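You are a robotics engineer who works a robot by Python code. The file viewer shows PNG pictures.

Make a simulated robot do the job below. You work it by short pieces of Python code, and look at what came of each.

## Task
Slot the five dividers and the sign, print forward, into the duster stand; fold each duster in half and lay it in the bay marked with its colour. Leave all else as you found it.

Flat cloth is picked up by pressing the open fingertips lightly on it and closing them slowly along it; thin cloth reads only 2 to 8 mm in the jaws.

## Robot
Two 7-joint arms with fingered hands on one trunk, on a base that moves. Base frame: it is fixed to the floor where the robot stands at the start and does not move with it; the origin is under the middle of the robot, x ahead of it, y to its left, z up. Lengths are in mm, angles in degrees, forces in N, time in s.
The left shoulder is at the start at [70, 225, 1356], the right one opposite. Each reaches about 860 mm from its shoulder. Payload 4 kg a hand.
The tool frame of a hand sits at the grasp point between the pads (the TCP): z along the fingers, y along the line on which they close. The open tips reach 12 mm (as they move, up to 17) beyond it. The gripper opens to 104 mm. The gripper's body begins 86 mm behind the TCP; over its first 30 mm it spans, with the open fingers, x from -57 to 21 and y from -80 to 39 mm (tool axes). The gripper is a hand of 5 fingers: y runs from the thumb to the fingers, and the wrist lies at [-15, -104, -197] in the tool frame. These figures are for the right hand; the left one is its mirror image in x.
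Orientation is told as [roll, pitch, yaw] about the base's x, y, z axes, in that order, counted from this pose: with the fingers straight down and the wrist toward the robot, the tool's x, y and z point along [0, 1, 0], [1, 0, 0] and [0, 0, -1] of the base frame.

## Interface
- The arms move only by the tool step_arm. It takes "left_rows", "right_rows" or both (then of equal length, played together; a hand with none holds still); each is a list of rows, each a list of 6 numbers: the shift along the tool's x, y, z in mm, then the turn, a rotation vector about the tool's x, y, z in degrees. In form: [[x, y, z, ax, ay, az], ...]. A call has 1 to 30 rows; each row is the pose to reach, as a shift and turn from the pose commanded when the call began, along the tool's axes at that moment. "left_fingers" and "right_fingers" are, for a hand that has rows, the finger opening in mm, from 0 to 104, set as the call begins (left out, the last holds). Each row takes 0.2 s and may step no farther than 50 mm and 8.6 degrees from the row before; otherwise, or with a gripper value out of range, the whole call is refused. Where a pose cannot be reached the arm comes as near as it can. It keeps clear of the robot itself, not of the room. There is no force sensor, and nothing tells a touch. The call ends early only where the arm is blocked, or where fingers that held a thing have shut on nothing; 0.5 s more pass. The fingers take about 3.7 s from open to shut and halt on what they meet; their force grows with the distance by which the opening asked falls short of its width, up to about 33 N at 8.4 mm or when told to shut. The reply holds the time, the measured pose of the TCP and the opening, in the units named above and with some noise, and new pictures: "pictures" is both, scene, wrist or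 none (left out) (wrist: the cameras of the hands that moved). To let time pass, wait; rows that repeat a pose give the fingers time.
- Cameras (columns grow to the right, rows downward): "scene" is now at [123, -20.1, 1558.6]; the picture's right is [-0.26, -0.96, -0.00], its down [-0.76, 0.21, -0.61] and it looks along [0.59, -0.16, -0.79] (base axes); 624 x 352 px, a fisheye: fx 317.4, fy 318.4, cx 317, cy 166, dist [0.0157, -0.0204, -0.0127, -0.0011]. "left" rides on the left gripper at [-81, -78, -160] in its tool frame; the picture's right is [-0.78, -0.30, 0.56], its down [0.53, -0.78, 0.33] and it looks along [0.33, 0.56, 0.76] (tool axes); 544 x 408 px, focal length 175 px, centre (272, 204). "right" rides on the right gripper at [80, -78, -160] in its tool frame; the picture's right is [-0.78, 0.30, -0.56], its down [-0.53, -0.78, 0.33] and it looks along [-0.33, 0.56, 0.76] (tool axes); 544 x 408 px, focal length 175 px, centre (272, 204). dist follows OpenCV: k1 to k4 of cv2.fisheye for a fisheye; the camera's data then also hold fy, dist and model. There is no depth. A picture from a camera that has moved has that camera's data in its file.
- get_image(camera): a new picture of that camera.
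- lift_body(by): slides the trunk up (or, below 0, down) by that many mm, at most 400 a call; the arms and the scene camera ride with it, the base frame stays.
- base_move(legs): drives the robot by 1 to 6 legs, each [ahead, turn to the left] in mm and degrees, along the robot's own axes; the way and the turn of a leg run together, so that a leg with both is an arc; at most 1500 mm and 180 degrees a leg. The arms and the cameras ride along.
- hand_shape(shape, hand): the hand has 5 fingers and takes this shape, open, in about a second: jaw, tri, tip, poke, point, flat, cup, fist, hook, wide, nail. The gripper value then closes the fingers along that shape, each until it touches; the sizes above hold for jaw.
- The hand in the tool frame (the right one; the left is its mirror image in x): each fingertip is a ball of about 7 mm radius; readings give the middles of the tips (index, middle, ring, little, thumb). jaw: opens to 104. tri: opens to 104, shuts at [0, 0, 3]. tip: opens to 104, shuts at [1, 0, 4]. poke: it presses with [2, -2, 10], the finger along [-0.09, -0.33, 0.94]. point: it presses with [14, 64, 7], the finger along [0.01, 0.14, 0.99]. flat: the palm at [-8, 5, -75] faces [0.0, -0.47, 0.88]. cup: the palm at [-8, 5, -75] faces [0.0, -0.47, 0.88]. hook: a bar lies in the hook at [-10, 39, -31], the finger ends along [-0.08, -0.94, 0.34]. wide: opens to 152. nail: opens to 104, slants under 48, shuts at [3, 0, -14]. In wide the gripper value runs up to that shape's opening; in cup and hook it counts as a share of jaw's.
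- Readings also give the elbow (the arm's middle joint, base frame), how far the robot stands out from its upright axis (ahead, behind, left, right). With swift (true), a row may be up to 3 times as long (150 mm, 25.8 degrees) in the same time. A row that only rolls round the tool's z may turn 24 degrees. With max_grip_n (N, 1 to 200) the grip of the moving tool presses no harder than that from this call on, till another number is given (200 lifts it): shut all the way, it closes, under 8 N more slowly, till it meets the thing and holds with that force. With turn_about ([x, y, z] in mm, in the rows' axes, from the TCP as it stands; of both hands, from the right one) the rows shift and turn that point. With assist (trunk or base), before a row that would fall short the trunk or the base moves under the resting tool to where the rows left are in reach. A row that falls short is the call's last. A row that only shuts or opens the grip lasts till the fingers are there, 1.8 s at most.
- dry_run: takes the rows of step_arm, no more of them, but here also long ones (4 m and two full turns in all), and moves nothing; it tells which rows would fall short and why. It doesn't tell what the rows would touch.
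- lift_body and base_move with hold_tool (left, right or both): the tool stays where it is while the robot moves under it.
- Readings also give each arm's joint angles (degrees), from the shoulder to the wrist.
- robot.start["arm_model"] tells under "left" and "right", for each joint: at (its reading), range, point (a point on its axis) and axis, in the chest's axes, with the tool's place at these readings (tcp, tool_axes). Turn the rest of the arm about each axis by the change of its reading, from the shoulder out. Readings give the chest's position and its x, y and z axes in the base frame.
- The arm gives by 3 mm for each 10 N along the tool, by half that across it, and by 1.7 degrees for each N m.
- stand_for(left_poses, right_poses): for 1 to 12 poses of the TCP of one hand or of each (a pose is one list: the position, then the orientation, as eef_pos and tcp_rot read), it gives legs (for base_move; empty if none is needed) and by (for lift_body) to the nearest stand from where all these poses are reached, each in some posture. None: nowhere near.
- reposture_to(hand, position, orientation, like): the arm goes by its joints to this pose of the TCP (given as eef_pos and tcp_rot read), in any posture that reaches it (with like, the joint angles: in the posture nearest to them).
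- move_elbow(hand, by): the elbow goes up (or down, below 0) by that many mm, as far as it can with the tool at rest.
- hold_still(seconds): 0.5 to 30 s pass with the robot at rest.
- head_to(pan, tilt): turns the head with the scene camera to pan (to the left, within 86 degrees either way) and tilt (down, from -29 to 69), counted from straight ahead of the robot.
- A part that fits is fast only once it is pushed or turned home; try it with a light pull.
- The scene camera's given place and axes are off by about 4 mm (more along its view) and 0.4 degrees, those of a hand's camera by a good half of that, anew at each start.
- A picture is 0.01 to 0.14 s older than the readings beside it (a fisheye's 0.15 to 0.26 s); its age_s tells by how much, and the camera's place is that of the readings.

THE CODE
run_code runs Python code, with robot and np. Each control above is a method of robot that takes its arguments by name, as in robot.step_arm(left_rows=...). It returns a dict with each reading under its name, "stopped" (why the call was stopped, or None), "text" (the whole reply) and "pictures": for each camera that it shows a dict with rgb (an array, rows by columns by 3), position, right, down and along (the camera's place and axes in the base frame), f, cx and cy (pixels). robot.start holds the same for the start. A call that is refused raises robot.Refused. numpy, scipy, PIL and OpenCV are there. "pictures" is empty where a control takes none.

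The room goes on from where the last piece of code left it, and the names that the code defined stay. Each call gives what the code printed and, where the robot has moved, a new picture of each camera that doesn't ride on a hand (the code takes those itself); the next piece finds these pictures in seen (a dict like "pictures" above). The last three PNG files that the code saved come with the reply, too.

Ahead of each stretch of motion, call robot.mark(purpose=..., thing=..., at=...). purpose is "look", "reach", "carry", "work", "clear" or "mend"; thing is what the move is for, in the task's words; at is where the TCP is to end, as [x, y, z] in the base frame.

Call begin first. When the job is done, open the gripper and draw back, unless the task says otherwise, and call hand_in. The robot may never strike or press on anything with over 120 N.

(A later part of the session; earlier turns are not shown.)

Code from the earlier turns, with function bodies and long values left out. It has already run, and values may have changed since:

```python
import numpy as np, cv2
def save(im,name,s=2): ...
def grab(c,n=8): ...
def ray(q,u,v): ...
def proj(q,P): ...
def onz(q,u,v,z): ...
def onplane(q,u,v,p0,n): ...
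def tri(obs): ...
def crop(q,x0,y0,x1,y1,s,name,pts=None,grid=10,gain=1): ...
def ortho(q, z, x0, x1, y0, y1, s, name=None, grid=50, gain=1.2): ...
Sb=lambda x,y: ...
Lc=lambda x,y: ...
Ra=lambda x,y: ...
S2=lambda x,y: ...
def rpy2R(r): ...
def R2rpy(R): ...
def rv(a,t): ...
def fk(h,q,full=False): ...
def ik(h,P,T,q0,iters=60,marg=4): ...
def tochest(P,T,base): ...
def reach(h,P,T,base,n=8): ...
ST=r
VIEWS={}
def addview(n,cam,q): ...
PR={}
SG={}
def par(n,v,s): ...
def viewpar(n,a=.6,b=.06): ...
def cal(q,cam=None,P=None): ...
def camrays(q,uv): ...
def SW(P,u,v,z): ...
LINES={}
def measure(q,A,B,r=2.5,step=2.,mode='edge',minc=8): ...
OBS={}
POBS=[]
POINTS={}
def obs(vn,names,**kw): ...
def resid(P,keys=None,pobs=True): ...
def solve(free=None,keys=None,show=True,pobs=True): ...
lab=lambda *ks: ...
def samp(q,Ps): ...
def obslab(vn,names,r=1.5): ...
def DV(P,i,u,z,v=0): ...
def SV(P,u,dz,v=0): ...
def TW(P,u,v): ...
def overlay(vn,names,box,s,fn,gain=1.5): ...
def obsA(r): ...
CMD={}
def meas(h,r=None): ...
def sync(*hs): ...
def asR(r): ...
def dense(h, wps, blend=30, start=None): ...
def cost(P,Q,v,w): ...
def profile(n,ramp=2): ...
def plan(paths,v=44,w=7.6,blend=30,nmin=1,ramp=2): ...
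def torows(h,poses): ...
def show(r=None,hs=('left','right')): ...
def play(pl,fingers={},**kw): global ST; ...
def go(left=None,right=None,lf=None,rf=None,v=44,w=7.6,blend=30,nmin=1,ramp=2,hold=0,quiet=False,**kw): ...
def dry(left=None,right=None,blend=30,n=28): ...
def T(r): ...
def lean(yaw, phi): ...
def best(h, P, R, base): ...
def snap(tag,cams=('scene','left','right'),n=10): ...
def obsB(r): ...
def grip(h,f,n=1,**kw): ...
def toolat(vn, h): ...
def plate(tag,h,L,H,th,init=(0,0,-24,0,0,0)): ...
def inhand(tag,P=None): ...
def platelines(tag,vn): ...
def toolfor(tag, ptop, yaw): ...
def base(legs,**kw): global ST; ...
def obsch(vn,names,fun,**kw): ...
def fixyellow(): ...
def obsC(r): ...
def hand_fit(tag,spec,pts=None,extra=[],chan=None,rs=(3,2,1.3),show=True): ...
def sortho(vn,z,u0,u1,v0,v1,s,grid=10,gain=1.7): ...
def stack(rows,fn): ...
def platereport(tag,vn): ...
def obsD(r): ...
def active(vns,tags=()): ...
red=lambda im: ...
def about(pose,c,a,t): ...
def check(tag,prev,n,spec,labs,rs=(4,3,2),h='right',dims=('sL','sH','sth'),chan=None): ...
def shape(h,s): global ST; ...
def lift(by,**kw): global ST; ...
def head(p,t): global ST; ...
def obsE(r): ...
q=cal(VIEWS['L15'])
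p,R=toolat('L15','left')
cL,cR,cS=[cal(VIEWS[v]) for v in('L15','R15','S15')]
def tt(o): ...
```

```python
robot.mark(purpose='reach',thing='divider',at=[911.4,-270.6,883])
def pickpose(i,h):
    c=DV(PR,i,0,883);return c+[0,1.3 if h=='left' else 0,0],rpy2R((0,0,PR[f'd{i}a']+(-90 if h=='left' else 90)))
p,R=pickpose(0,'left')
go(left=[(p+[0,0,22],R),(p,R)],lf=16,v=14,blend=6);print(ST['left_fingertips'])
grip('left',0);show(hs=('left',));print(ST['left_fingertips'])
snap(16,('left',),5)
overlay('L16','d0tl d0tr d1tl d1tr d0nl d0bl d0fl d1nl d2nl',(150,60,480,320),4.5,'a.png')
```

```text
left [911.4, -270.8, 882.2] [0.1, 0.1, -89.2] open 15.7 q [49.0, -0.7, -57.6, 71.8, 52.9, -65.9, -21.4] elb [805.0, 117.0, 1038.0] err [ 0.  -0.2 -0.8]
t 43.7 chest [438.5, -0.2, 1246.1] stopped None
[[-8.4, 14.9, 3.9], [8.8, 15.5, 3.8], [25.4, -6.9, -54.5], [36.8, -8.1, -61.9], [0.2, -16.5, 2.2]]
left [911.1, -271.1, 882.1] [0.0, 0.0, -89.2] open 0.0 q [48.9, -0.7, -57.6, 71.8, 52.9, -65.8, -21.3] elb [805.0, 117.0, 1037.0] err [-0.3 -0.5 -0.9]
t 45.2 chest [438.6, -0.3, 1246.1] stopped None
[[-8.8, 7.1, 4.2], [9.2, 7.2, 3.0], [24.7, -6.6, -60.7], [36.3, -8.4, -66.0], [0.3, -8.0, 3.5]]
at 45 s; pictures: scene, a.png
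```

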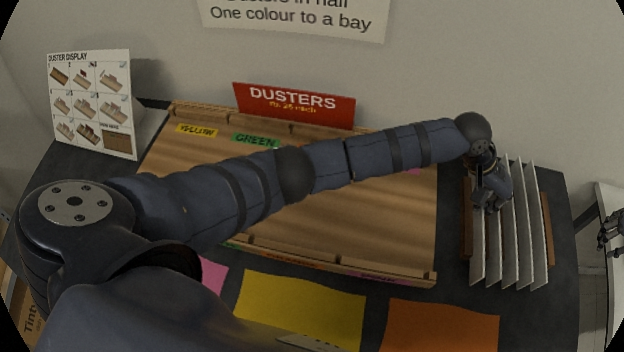

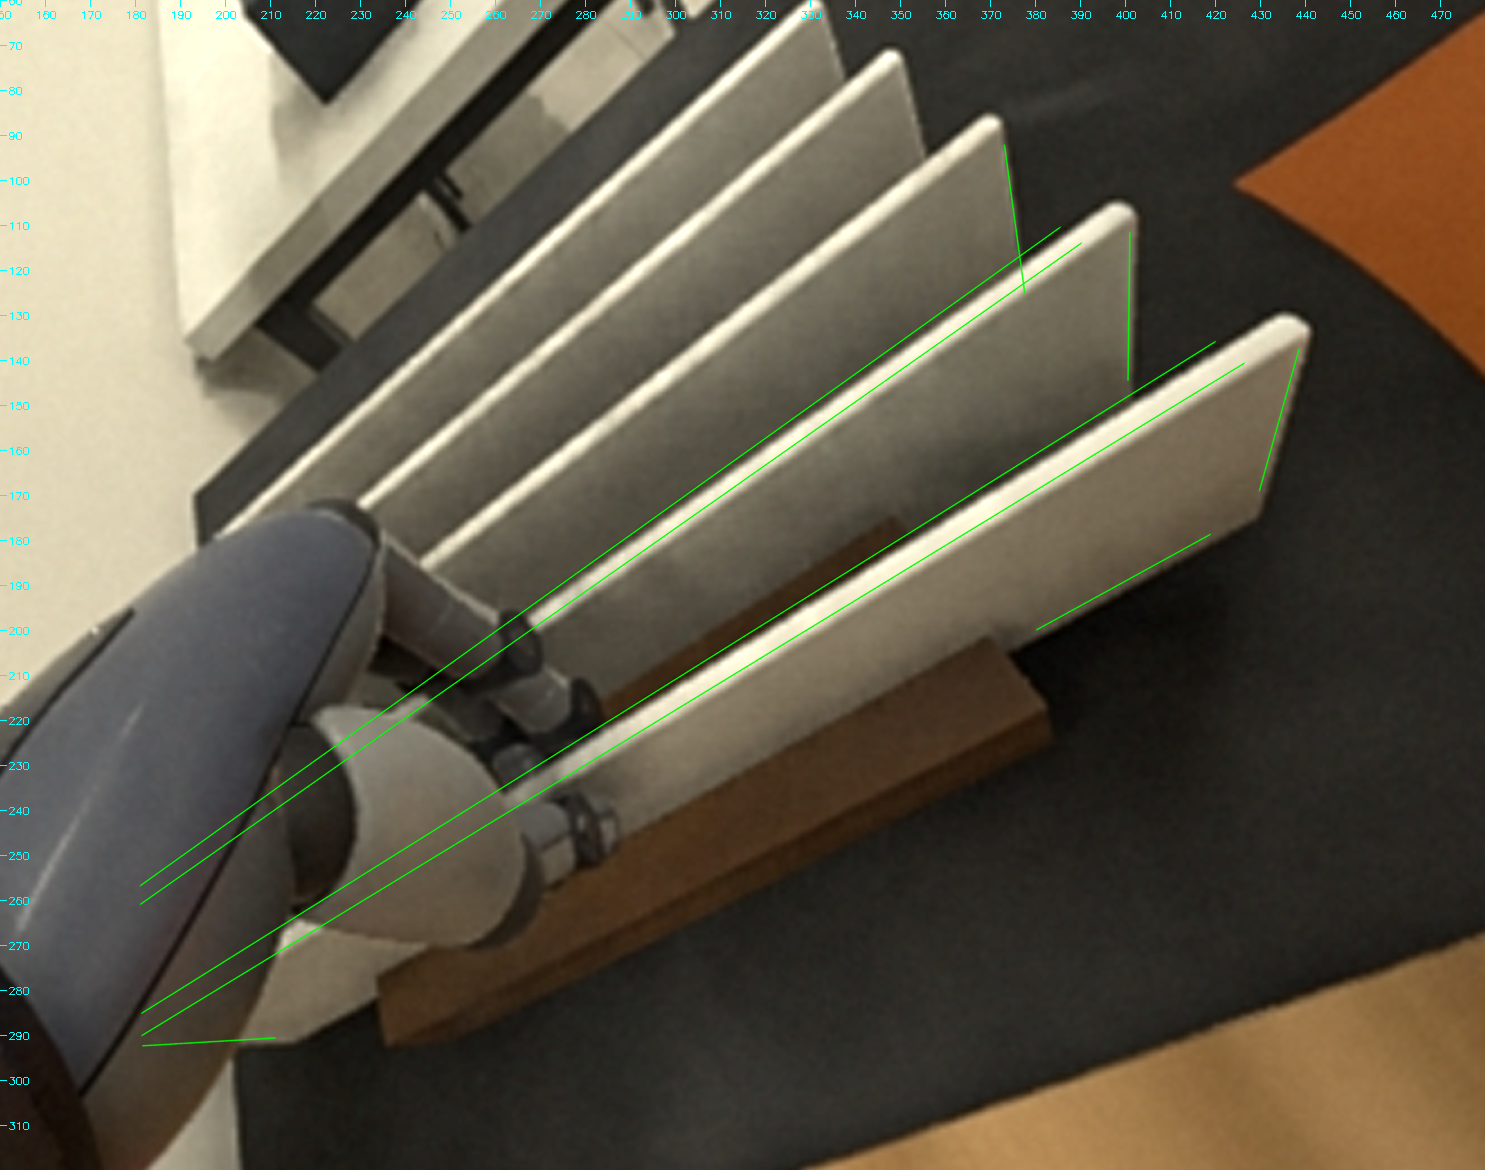

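```python
robot.mark(purpose='carry',thing='divider',at=[903,540,884])
p,R=CMD['left']
go(left=[(p+[0,0,45],R),(p+[-12,25,68],R)],v=22,blend=15);print(ST['left_fingertips'])
par('dH',64,1);PR['dLL']=159.1;SG['dLL']=(159.1,.5);par('dT',3.1,.2)
DD=('dLL','dH','dT')
snap(17,n=6)
plate('a17','left',*DD,(0,0,-13,0,0,0))
for v in('L17','R17','S17'):platelines('a17',v)
overlay('L17','L17topf L17bott L17pt L17mt',(150,60,480,320),4.5,'a.png')
overlay('R17','R17topt R17botf R17pf R17mt',(160,20,360,200),6,'b.png')
overlay('S17','S17topf S17bott S17pt S17mf',(420,110,540,300),6,'c.png')
```

```text
left [899.3, -245.4, 950.0] [0.0, 0.1, -89.2] open 0.0 q [51.4, 3.6, -55.0, 85.0, 54.3, -75.3, -14.1] elb [820.0, 139.0, 1049.0] err [-0.1  0.2 -1. ]
t 47.0 chest [438.7, -0.2, 1246.1] stopped None
[[-8.8, 7.1, 4.2], [9.2, 7.2, 3.0], [24.4, -5.0, -64.7], [36.4, -5.3, -69.5], [0.3, -8.0, 3.5]]
at 47 s; pictures: scene, a.png, b.png, c.png
```

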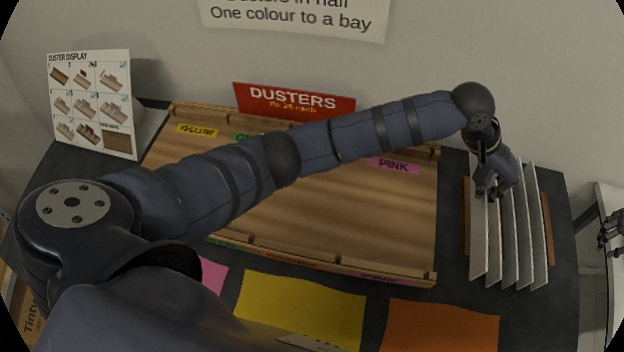

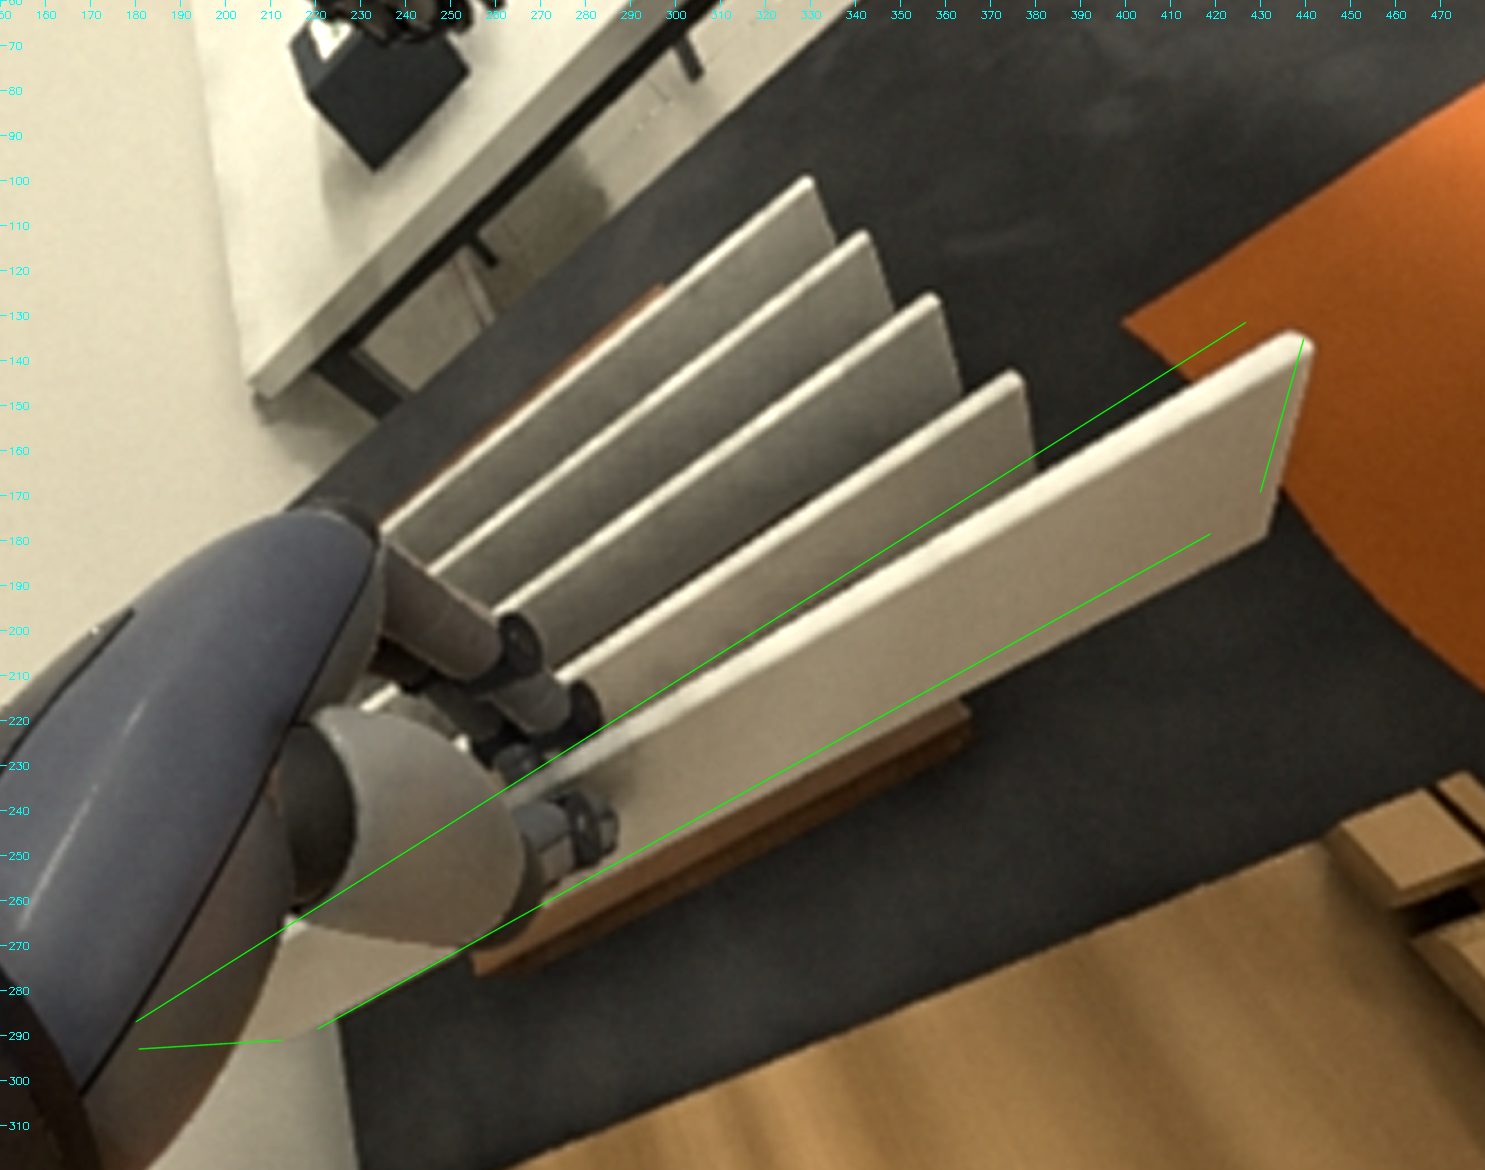

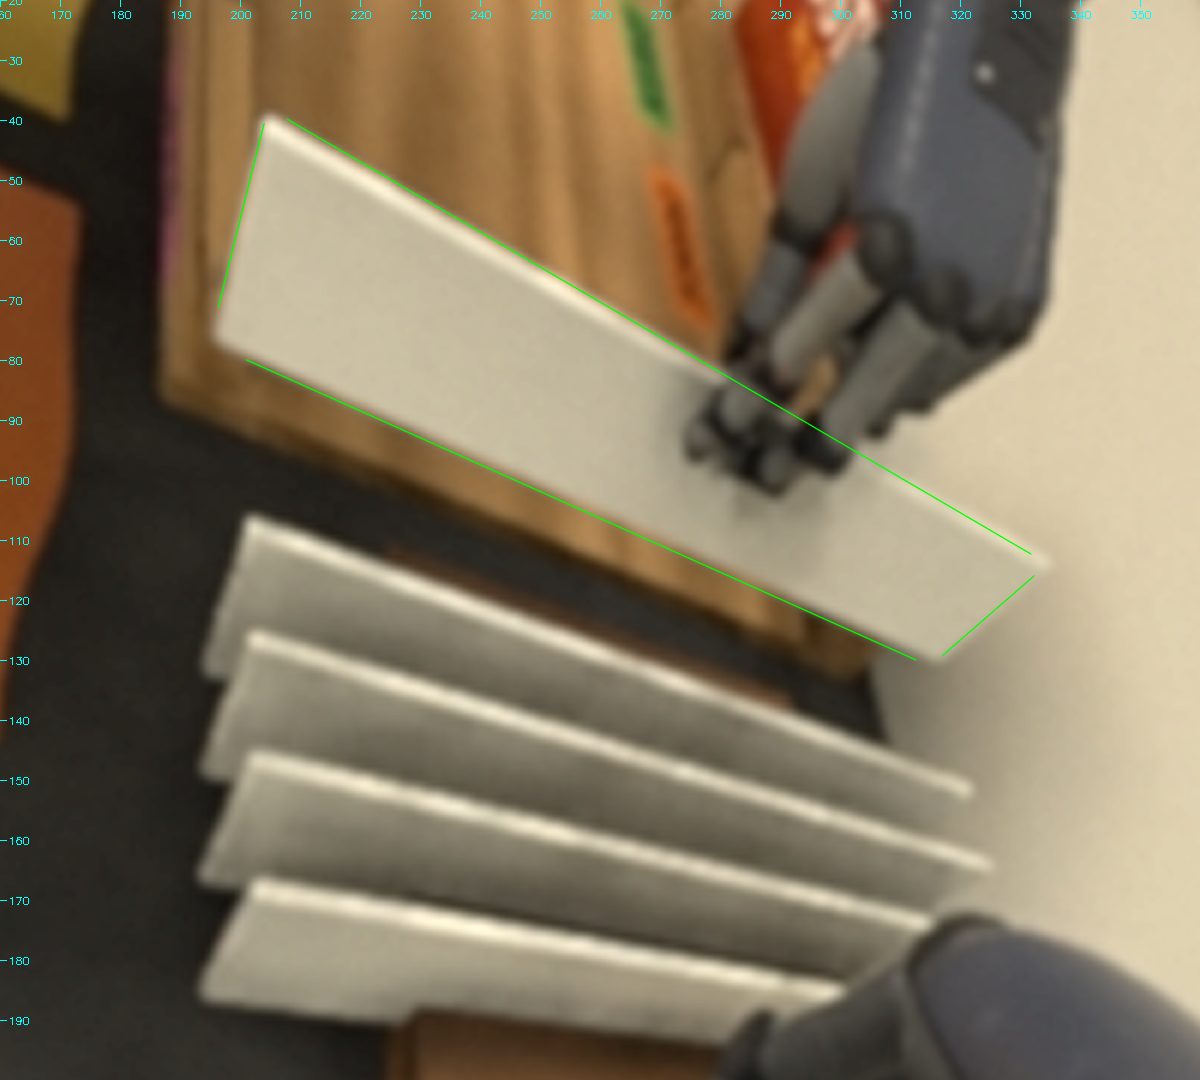

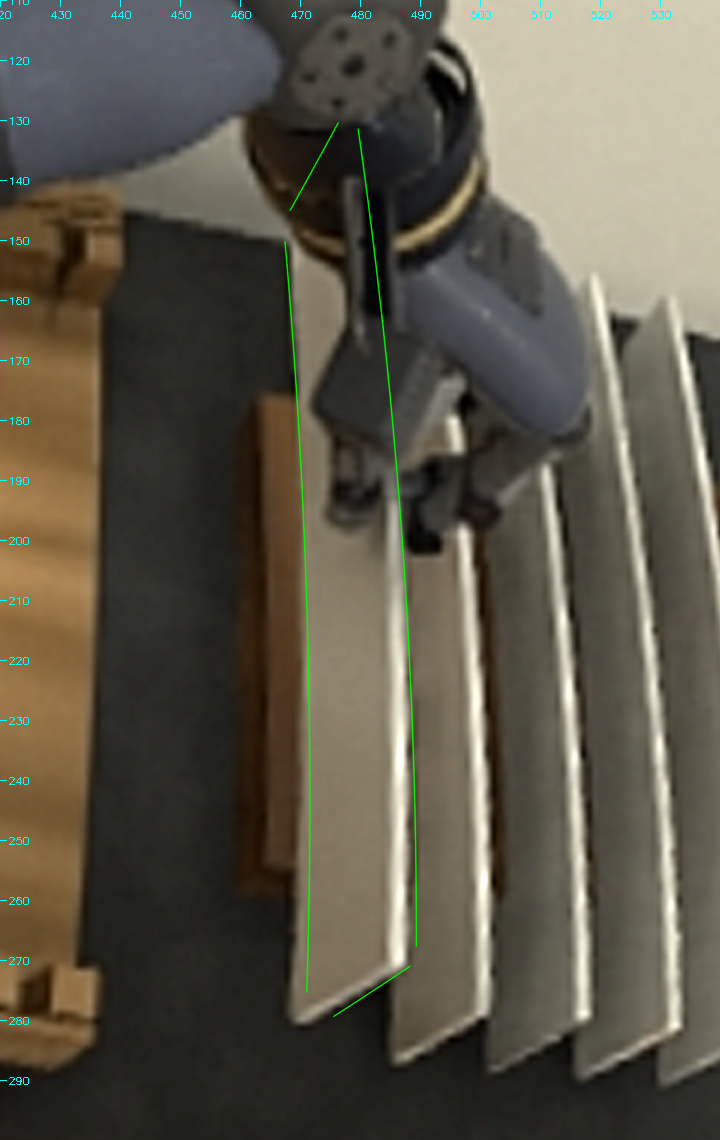

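```python
N6='x y z rx ry rz'.split()
pp=lambda t:[round(PR[t+'.'+k],2) for k in N6]
hand_fit('a17',{'L17':'topf:0:.42 bott:0:.45 bott:0:.45 mt pt:.6:1','R17':'topt:0:.4 botf pf mt','S17':'topf:0:.4 bott:0:.85 mf'},
  pts=[('L17',(-1,0,0),(150+1298/4.5,60+335/4.5)),('L17',(-1,-1,1),(150+1268/4.5,60+538/4.5)),('L17',(1,-1,1),(150+295/4.5,60+1040/4.5)),('R17',(-1,0,0),(160+266/6,20+116/6)),('R17',(1,1,1),(160+932/6,20+664/6)),('R17',(1,0,0),(160+1050/6,20+562/6))],rs=(2,1.5,1.2))
obs('L17','sideR d1nl:0:.4 d2nl:0:.4 d3nl:0:.3',r=1.5);obs('R17','d1nl d2nl:0:.8 d3nl:0:.8 d4nl d4br',r=1.5);obs('S17','sideR:0:.8 lab3l lab3r',r=1.5)
active(['L17','R17','S17'],['a17']);print(pp('a17'))
overlay('L17','L17topf L17bott L17pt L17mt',(150,60,480,320),4.5,'a.png')
def slotpose(tag,k,zbot,h,du=0,dv=0):
    return toolfor(tag,SW(PR,-0.8+du,(k-2)*PR['pitch']+dv,zbot+64.5),PR['psi']+(-90 if h=='left' else 90))
p,R=slotpose('a17',4,869,'left');print(p,R2rpy(R))
LW=[((885,100,955),R),(p+[0,0,35],R),(p,R)]
dry(left=LW+[(p-[0,0,42],R)])
```

```text
bad: [(('L17', 'L17topf'), -0.44, 0.11), (('S17', 'S17mf'), -0.63, 0.07)]
{'a17.x': (0.06, 0.17), 'a17.y': (-0.27, 0.17), 'a17.z': (-13.08, 0.25), 'a17.rx': (1.9, 0.18), 'a17.ry': (1.27, 0.14), 'a17.rz': (1.03, 0.06)}
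[0.69, -0.13, -12.49, 2.02, 1.16, 1.16]
[899.20569053 538.74326673 921.03581781] [ -1.17747173  -2.01260346 -88.34193174]
22 rows: every row is in reach
left fingertips at the last pose, as now bent (base frame): [[890.0, 532.0, 874.0], [908.0, 532.0, 875.0], [925.0, 547.0, 942.0], [938.0, 547.0, 947.0], [899.0, 546.0, 875.0]]
at 47 s; pictures: scene, a.png
```

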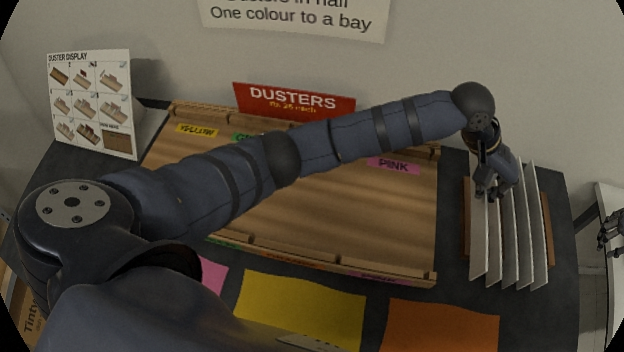

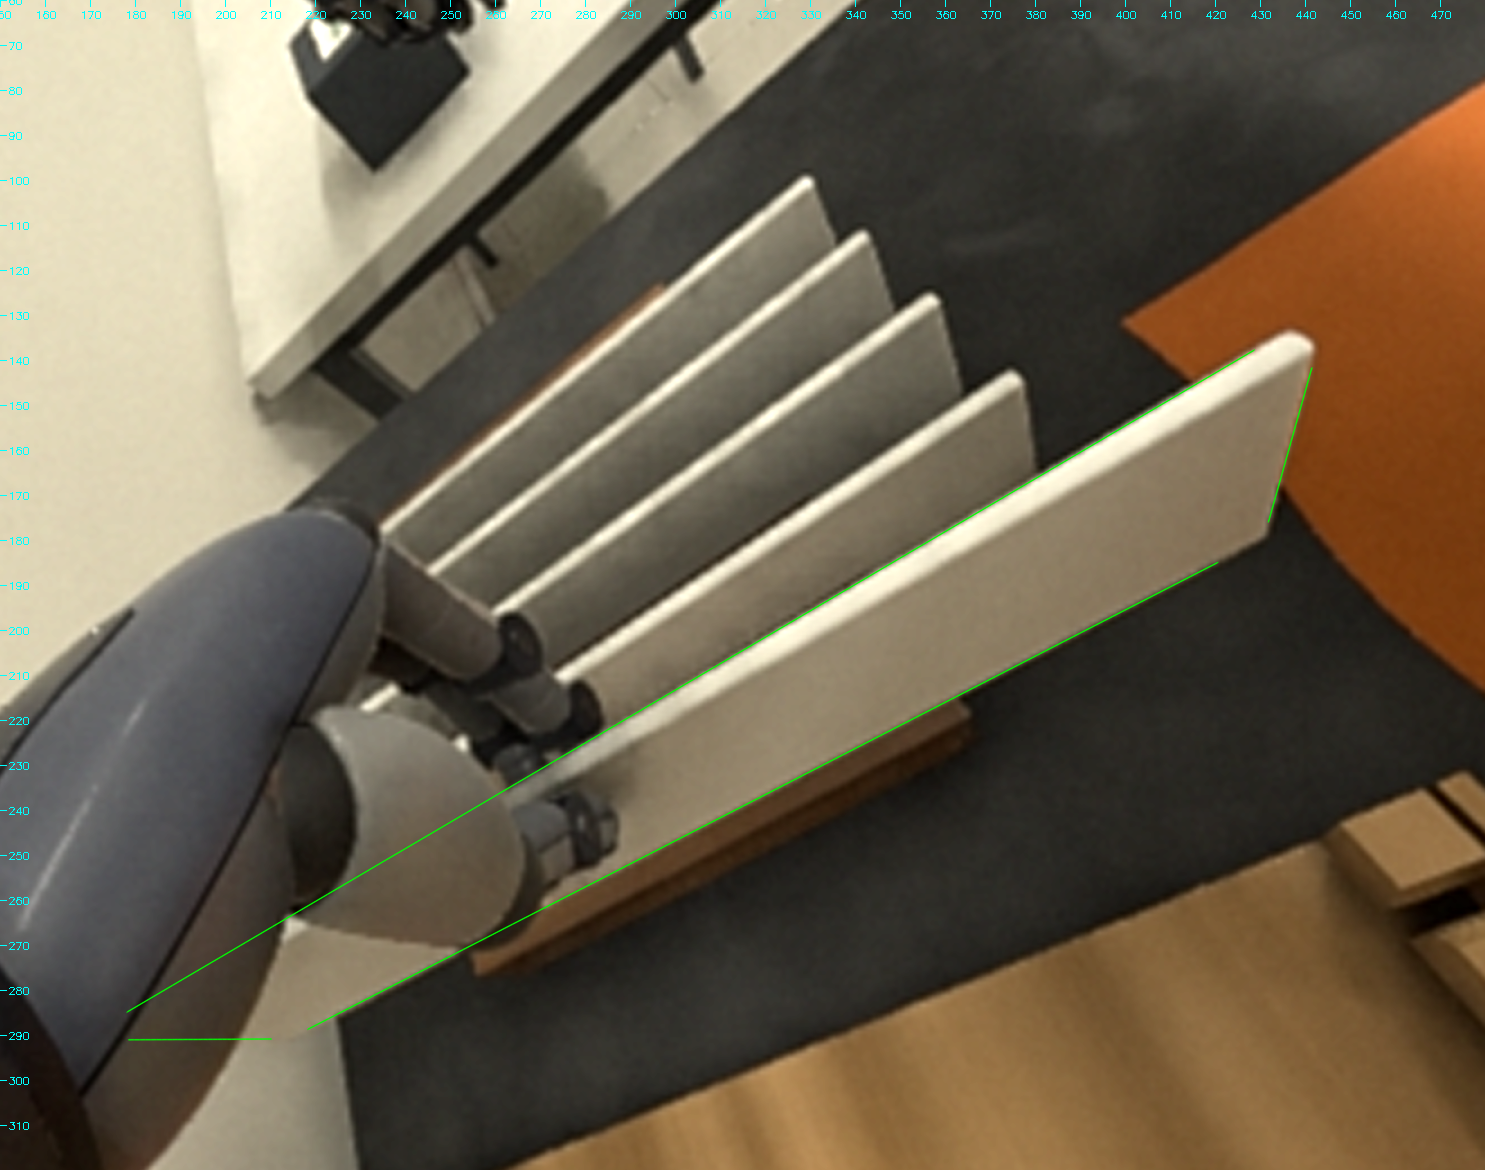

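```python
print('card top',tri([(cal(VIEWS['S0']),72,82.5),(cal(VIEWS['S15']),128,49)]))
go(left=LW,v=42,blend=30)
snap(18,('left','scene'),8)
plate('a18','left',*DD,pp('a17'))
for v in('L18','S18'):platelines('a18',v)
overlay('L18','L18topf L18bott L18pt L18mt',(120,40,500,340),4,'a.png')
overlay('S18','S18topt S18botf S18pf S18mt',(80,60,240,260),6,'c.png')
```

```text
card top (array([1025.6,  579.1, 1089.2]), [[-0.0, -0.0], [0.0, 0.1]])
left [899.4, 538.7, 920.2] [-1.3, -1.9, -88.5] open 0.0 q [10.4, 89.4, -39.1, 54.9, 142.0, -85.6, -120.9] elb [662.0, 516.0, 1232.0] err [ 0.2 -0.  -0.8]
t 51.9 chest [438.6, 0.2, 1245.1] stopped None
at 52 s; pictures: scene, a.png, c.png
```

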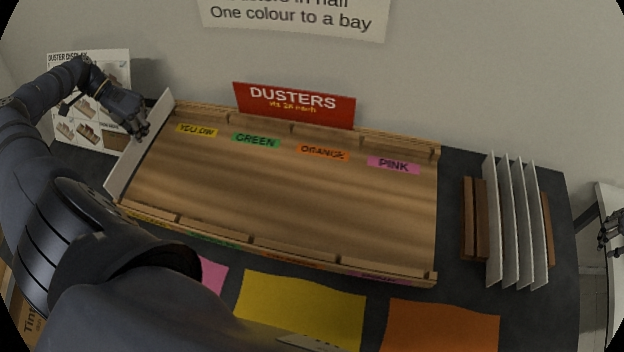

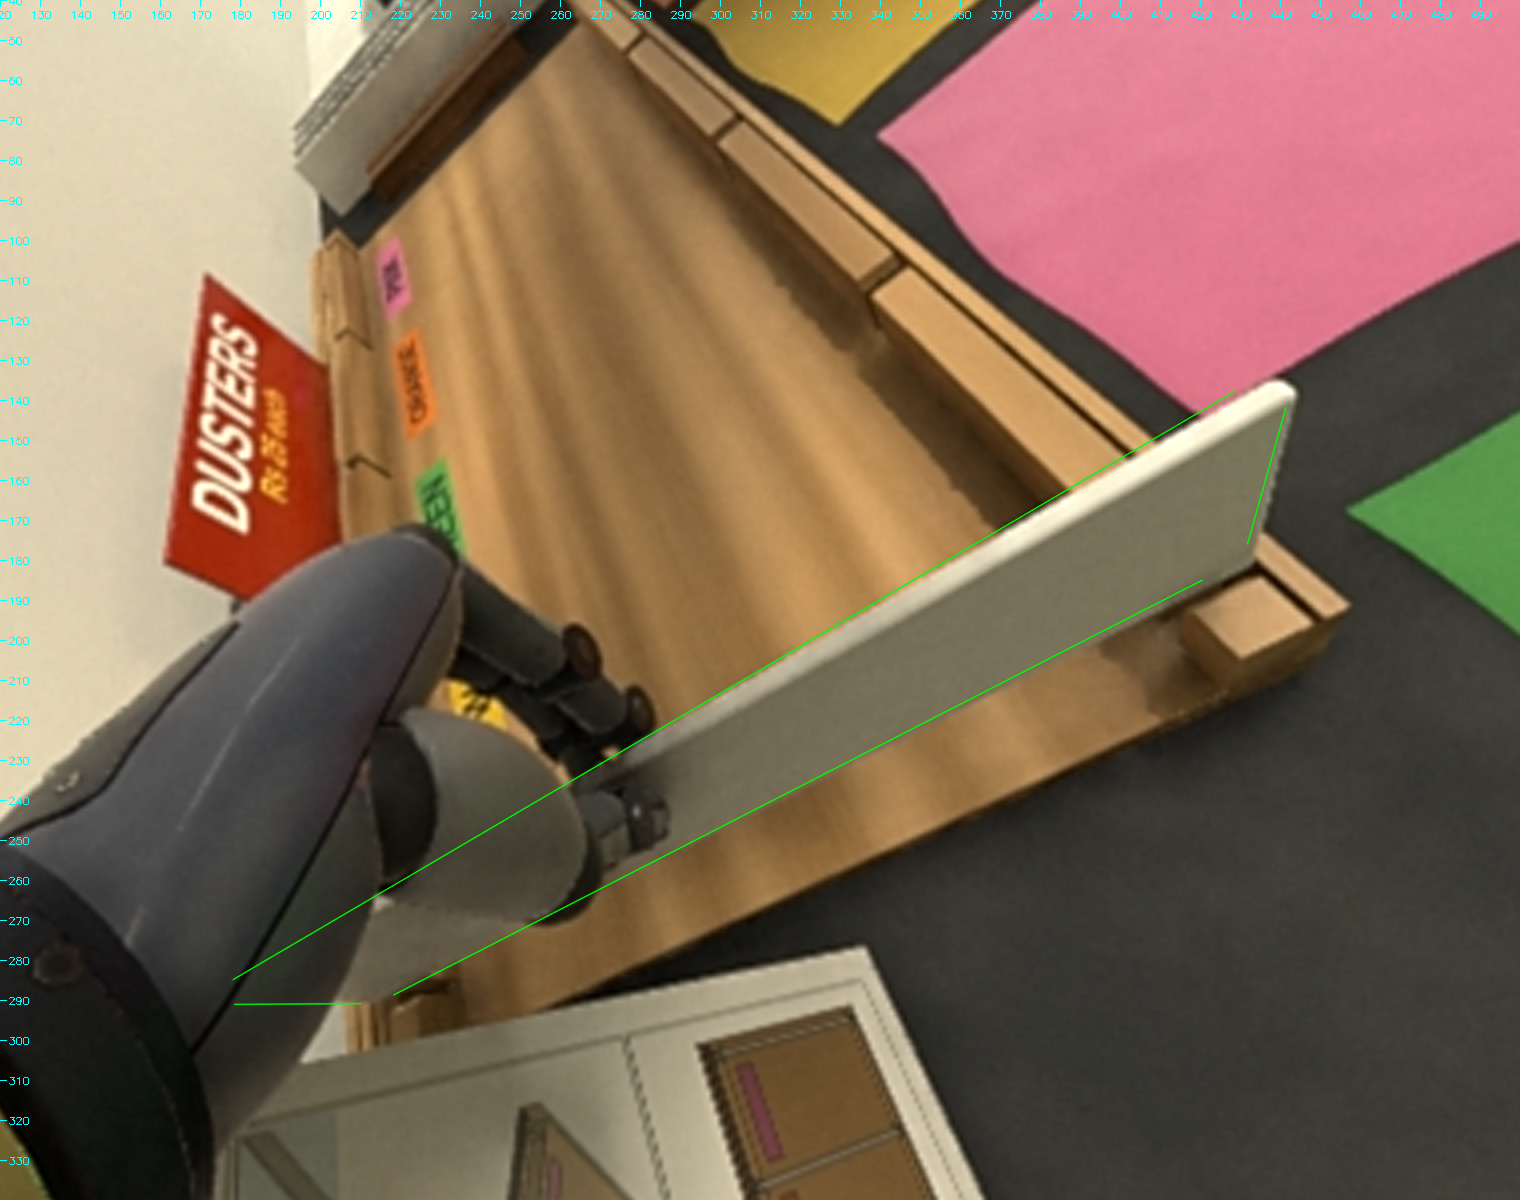

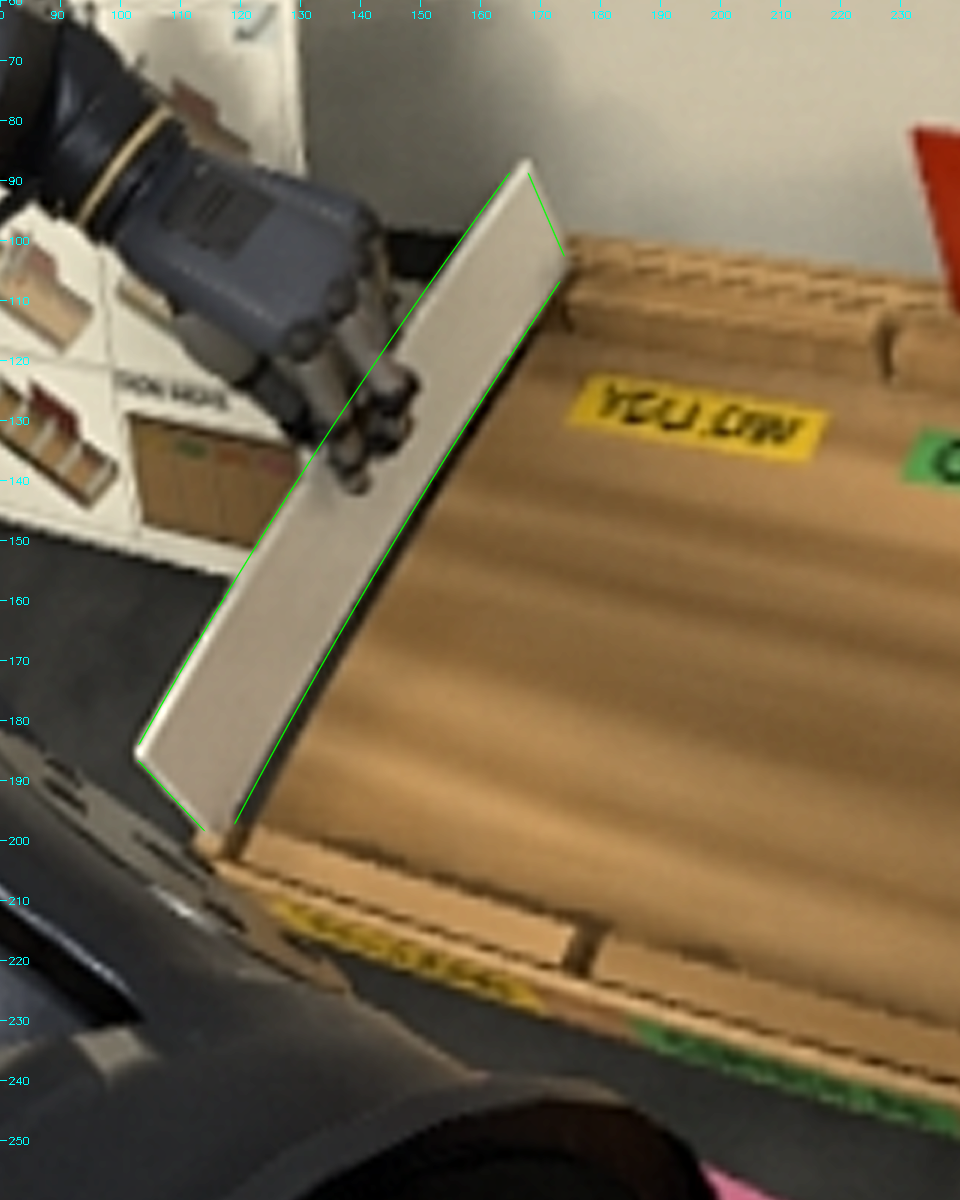

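```python
for n,v,s in[('zr',860,3),('ufo',-171.5,2),('ufc',-164,2),('ufi',-146.5,2),('mw',6,1),('ubi',145,2),('ubc',162.3,2),('sv',0,1)]:par(n,v,s)
for k in range(4):
    a=lambda P,k=k:(k-2)*P['pitch']+12;b=lambda P,k=k:(k-1)*P['pitch']-12
    for nm,u in(('fo','ufo'),('fc','ufc'),('fi','ufi'),('bi','ubi'),('bc','ubc')):
        LINES[f'{nm}{k}']=lambda P,a=a,b=b,u=u:(SW(P,P[u],a(P),P['zr']),SW(P,P[u],b(P),P['zr']))
for k in range(5):
    for s,g in(('l',1),('r',-1)):
        LINES[f'sf{k}{s}']=lambda P,k=k,g=g:(SW(P,-160.5,(k-2)*P['pitch']+P['sv']+g*P['mw'],P['zr']),SW(P,-148.5,(k-2)*P['pitch']+P['sv']+g*P['mw'],P['zr']))
        LINES[f'sb{k}{s}']=lambda P,k=k,g=g:(SW(P,147,(k-2)*P['pitch']+P['sv']+g*P['mw'],P['zr']),SW(P,159,(k-2)*P['pitch']+P['sv']+g*P['mw'],P['zr']))
LINES['endfL']=lambda P:(SW(P,-160.5,P['W'],P['zr']),SW(P,-148.5,P['W'],P['zr']))
LINES['endfR']=lambda P:(SW(P,-160.5,-P['W'],P['zr']),SW(P,-148.5,-P['W'],P['zr']))
def obsF():
    obs('L2','fo0 fo1 fi0 fi1 fi2 sf2r sf2l sf1r sf1l sb4l sb4r',r=1.2);obs('L2','fc0 fc1 bc3',r=1.2,mode='dark',minc=3)
    obs('L5','fo1 fo2 fo3 fi1 fi2 fi3 sf1l sf1r sf2l sf2r sf3l sf3r sf4l sf4r endfL',r=1.2);obs('L5','fc1 fc2 fc3',r=1.2,mode='dark')
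    obs('L1','sb0r sb1r bi0',r=1.2);obs('L1','bc0 bc1',r=1.2,mode='dark',minc=3)
    obs('L15','sf0r sf0l endfR sb0r sb0l',r=1.5)
    obs('L18','fo1 fo2 fo3:0:.7 fi1 fi2 fi3:0:.6 sf3l sf2l sf4l endfL sideL:0:.8',r=1.5);obs('L18','fc2 fc3:0:.7',r=1.5,mode='dark');obslab('L18',lab(0,1),1.5)
    obs('S18','lab3l lab3r sideR sf3l sf3r sf2l sf2r sf1l sf1r sf0l sf0r',r=1.5);obslab('S18',lab(0,1,2),1.5);obs('S18','fc0 fc1 fc2 fc3',r=1.2,mode='dark',minc=3)
    obs('R6','sb1l sb1r sb2l sb2r sb3l sb3r',r=1.2);obs('R6','bc1 bc2',r=1.2,mode='dark',minc=3)
obsF()
specL={'L':'topf:0:.42 bott:0:.45 mt pt:.65:1','S':'topt:0:.35 botf pf mt'}
def obsmulti(vn,s,**kw):  # several pieces of one line
    acc={}
    for x in s.split():
        n=vn+x.split(':')[0];OBS.pop((vn,n),None);obs(vn,vn+x,**kw)
        if (vn,n) in OBS: acc.setdefault(n,[]).append(OBS[vn,n])
    for n,l in acc.items(): OBS[vn,n]=(np.vstack([a for a,b in l]),np.vstack([b for a,b in l]))
def hand_fit(tag,spec,rs=(3,2,1.3),show=False,chan=None,pts=None):
    names=[f'{tag}.{n}' for n in N6];Ws={vn:platelines(tag,vn) for vn in spec}
    if pts:
        POBS.clear()
        for i,(vn,c,uv) in enumerate(pts):
            POINTS[f'p{i}']=lambda P,vn=vn,c=c:Ws[vn](P,*c);POBS.append((vn,f'p{i}',np.array(uv,float)))
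        solve(names,keys=[],show=False);POBS.clear()
    for r_ in rs:
        for vn,s in spec.items(): obsmulti(vn,s,r=r_,minc=4)
        solve(names,keys=[k for k in OBS if k[0] in spec and k[1].startswith(k[0])],show=False)
hand_fit('a18',{'L18':'topf:0:.42 bott:0:.45 bott:.75:1 mt pt:.65:1','S18':'topt:0:.3 topt:.65:1 botf pf mt'})
solve();print(pp('a18'));platereport('a18','L18');platereport('a18','S18')
stack([[sortho('L18',860,-185,-130,320,385,8),sortho('L18',860,130,185,320,385,8)],[sortho('S18',860,-185,-130,320,385,8),sortho('S18',860,130,185,320,385,8)]],'a.png')
overlay('L18','L18topf L18bott L18pt L18mt fo3 fc3 fi3 sf4l sf4r sb4l endfL sideL',(170,110,470,310),5.5,'b.png')
```

```text
bad: [(('L0', 'lab1n'), 0.85, 0.44), (('L0', 'lab1f'), -0.84, 0.23), (('R0', 'sideR'), 0.51, 0.2), (('S1', 'lab1n'), -0.4, 0.36), (('S1', 'lab1f'), 0.09, 0.51), (('R1', 'lab0f'), 0.46, 0.07), (('R1', 'lab1f'), -0.38, 0.34), (('S2', 'lab1n'), -0.21, 0.58), (('R2', 'd4t'), 0.55, 0.53), (('R2', 'd3t'), -0.05, 1.5), (('R2', 'd3tr'), 0.36, 0.29), (('L5', 'lab1n'), -0.42, 0.32), (('L5', 'lab1r'), 0.48, 0.51), (('L5', 'lab2n'), 0.47, 0.13), (('L6', 'lab2n'), 0.53, 0.18), (('S6', 'lab1n'), -0.35, 0.71), (('L5', 'sf4r'), -0.5, 0.25), (('L15', 'sf0l'), -1.09, 0.07), (('L18', 'sf4l'), 0.41, 0.23), (('L18', 'lab1n'), 0.43, 0.76), (('L18', 'lab1f'), -0.58, 0.27), (('L18', 'lab1l'), 0.66, 0.59), (('S18', 'sf1l'), 0.66, 0.15), (('S18', 'sf0l'), 0.51, 0.26), (('S18', 'lab1n'), -0.58, 0.3), (('S18', 'lab1f'), -0.03, 0.5), (('S18', 'lab2n'), 0.42, 0.21)]
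{'scene_t0': (1.76, 0.72), 'scene_r0': (-0.29, 0.06), 'scene_t1': (0.75, 1.08), 'scene_r1': (-0.15, 0.04), 'scene_t2': (-0.84, 1.1), 'scene_r2': (0.35, 0.04), 'left_t0': (-2.37, 0.8), 'left_r0': (-0.02, 0.04), 'left_t1': (0.01, 0.57), 'left_r1': (0.27, 0.05), 'left_t2': (1.67, 1.01), 'left_r2': (0.12, 0.04), 'right_t0': (0.55, 0.84), 'right_r0': (-0.15, 0.06), 'right_t1': (-0.77, 0.65), 'right_r1': (-0.01, 0.07), 'right_t2': (-0.06, 1.01), 'right_r2': (0.03, 0.05), 'X0': (903.91, 0.78), 'Y0': (188.53, 0.34), 'psi': (0.51, 0.03), 'pitch': (175.19, 0.1), 'lw': (65.12, 0.06), 'ul0': (94.17, 0.7), 'ul1': (124.14, 0.71), 'zf': (832.51, 1.29), 'W': (372.7, 0.21), 'ub': (191.44, 0.99), 'zt': (852.67, 1.62), 'uf': (-171.0, 0.01), 'zb': (821.98, 1.54), 'flw': (63.0, 4.0), 'fl0': (828.0, 8.0), 'fl1': (858.0, 8.0), 'flv': (-0.0, 3.0), 'tx0': (-487.0, 20.0), 'tx1': (211.0, 20.0), 'tpsi': (0.6, 2.0), 'd0x': (911.49, 0.42), 'd0y': (-271.76, 0.34), 'd0a': (0.53, 0.07), 'd1x': (911.74, 0.41), 'd1y': (-311.75, 0.35), 'd1a': (0.5, 0.07), 'd2x': (912.2, 0.41), 'd2y': (-351.6, 0.35), 'd2a': (0.5, 0.06), 'd3x': (912.42, 0.42), 'd3y': (-391.43, 0.35), 'd3a': (0.72, 0.07), 'd4x': (912.7, 0.43), 'd4y': (-432.0, 0.36), 'd4a': (0.48, 0.09), 'dzt': (895.02, 1.3), 'dL': (159.3, 0.36), 'dzb': (831.0, 1.37), 'sx': (912.39, 0.88), 'sy': (-472.3, 0.66), 'sa': (0.55, 0.13), 'sl': (-0.71, 0.5), 'sL': (149.73, 0.47), 'szt': (960.04, 1.61), 'dth': (3.09, 0.08), 'sH': (130.0, 3.0), 'sth': (2.0, 0.4), 'dH': (63.56, 0.49), 'dLL': (159.39, 0.26), 'dT': (2.98, 0.17), 'a17.x': (0.98, 0.44), 'a17.y': (0.45, 0.41), 'a17.z': (-12.26, 1.37), 'a17.rx': (2.27, 0.24), 'a17.ry': (1.03, 0.17), 'a17.rz': (1.15, 0.08), 'a18.x': (0.98, 0.49), 'a18.y': (0.41, 0.42), 'a18.z': (-12.18, 1.31), 'a18.rx': (3.07, 0.26), 'a18.ry':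 (1.0, 0.17), 'a18.rz': (1.7, 0.08), 'zr': (860.62, 1.28), 'ufo': (-170.71, 0.7), 'ufc': (-163.8, 0.7), 'ufi': (-146.07, 0.7), 'mw': (6.12, 0.05), 'ubi': (144.86, 0.76), 'ubc': (162.05, 0.72), 'sv': (0.17, 0.07)}
[0.98, 0.41, -12.18, 3.07, 1.0, 1.7]
stand frame: bottom +end [158.6 349.4 868.1] bottom -end [-160.1  353.1  869.2] top mid [-5.000e-01  3.500e+02  9.322e+02]
stand frame: bottom +end [158.9 349.4 868. ] bottom -end [-159.8  353.6  869.6] top mid [-1.000e-01  3.502e+02  9.324e+02]
at 52 s; pictures: a.png, b.png
```

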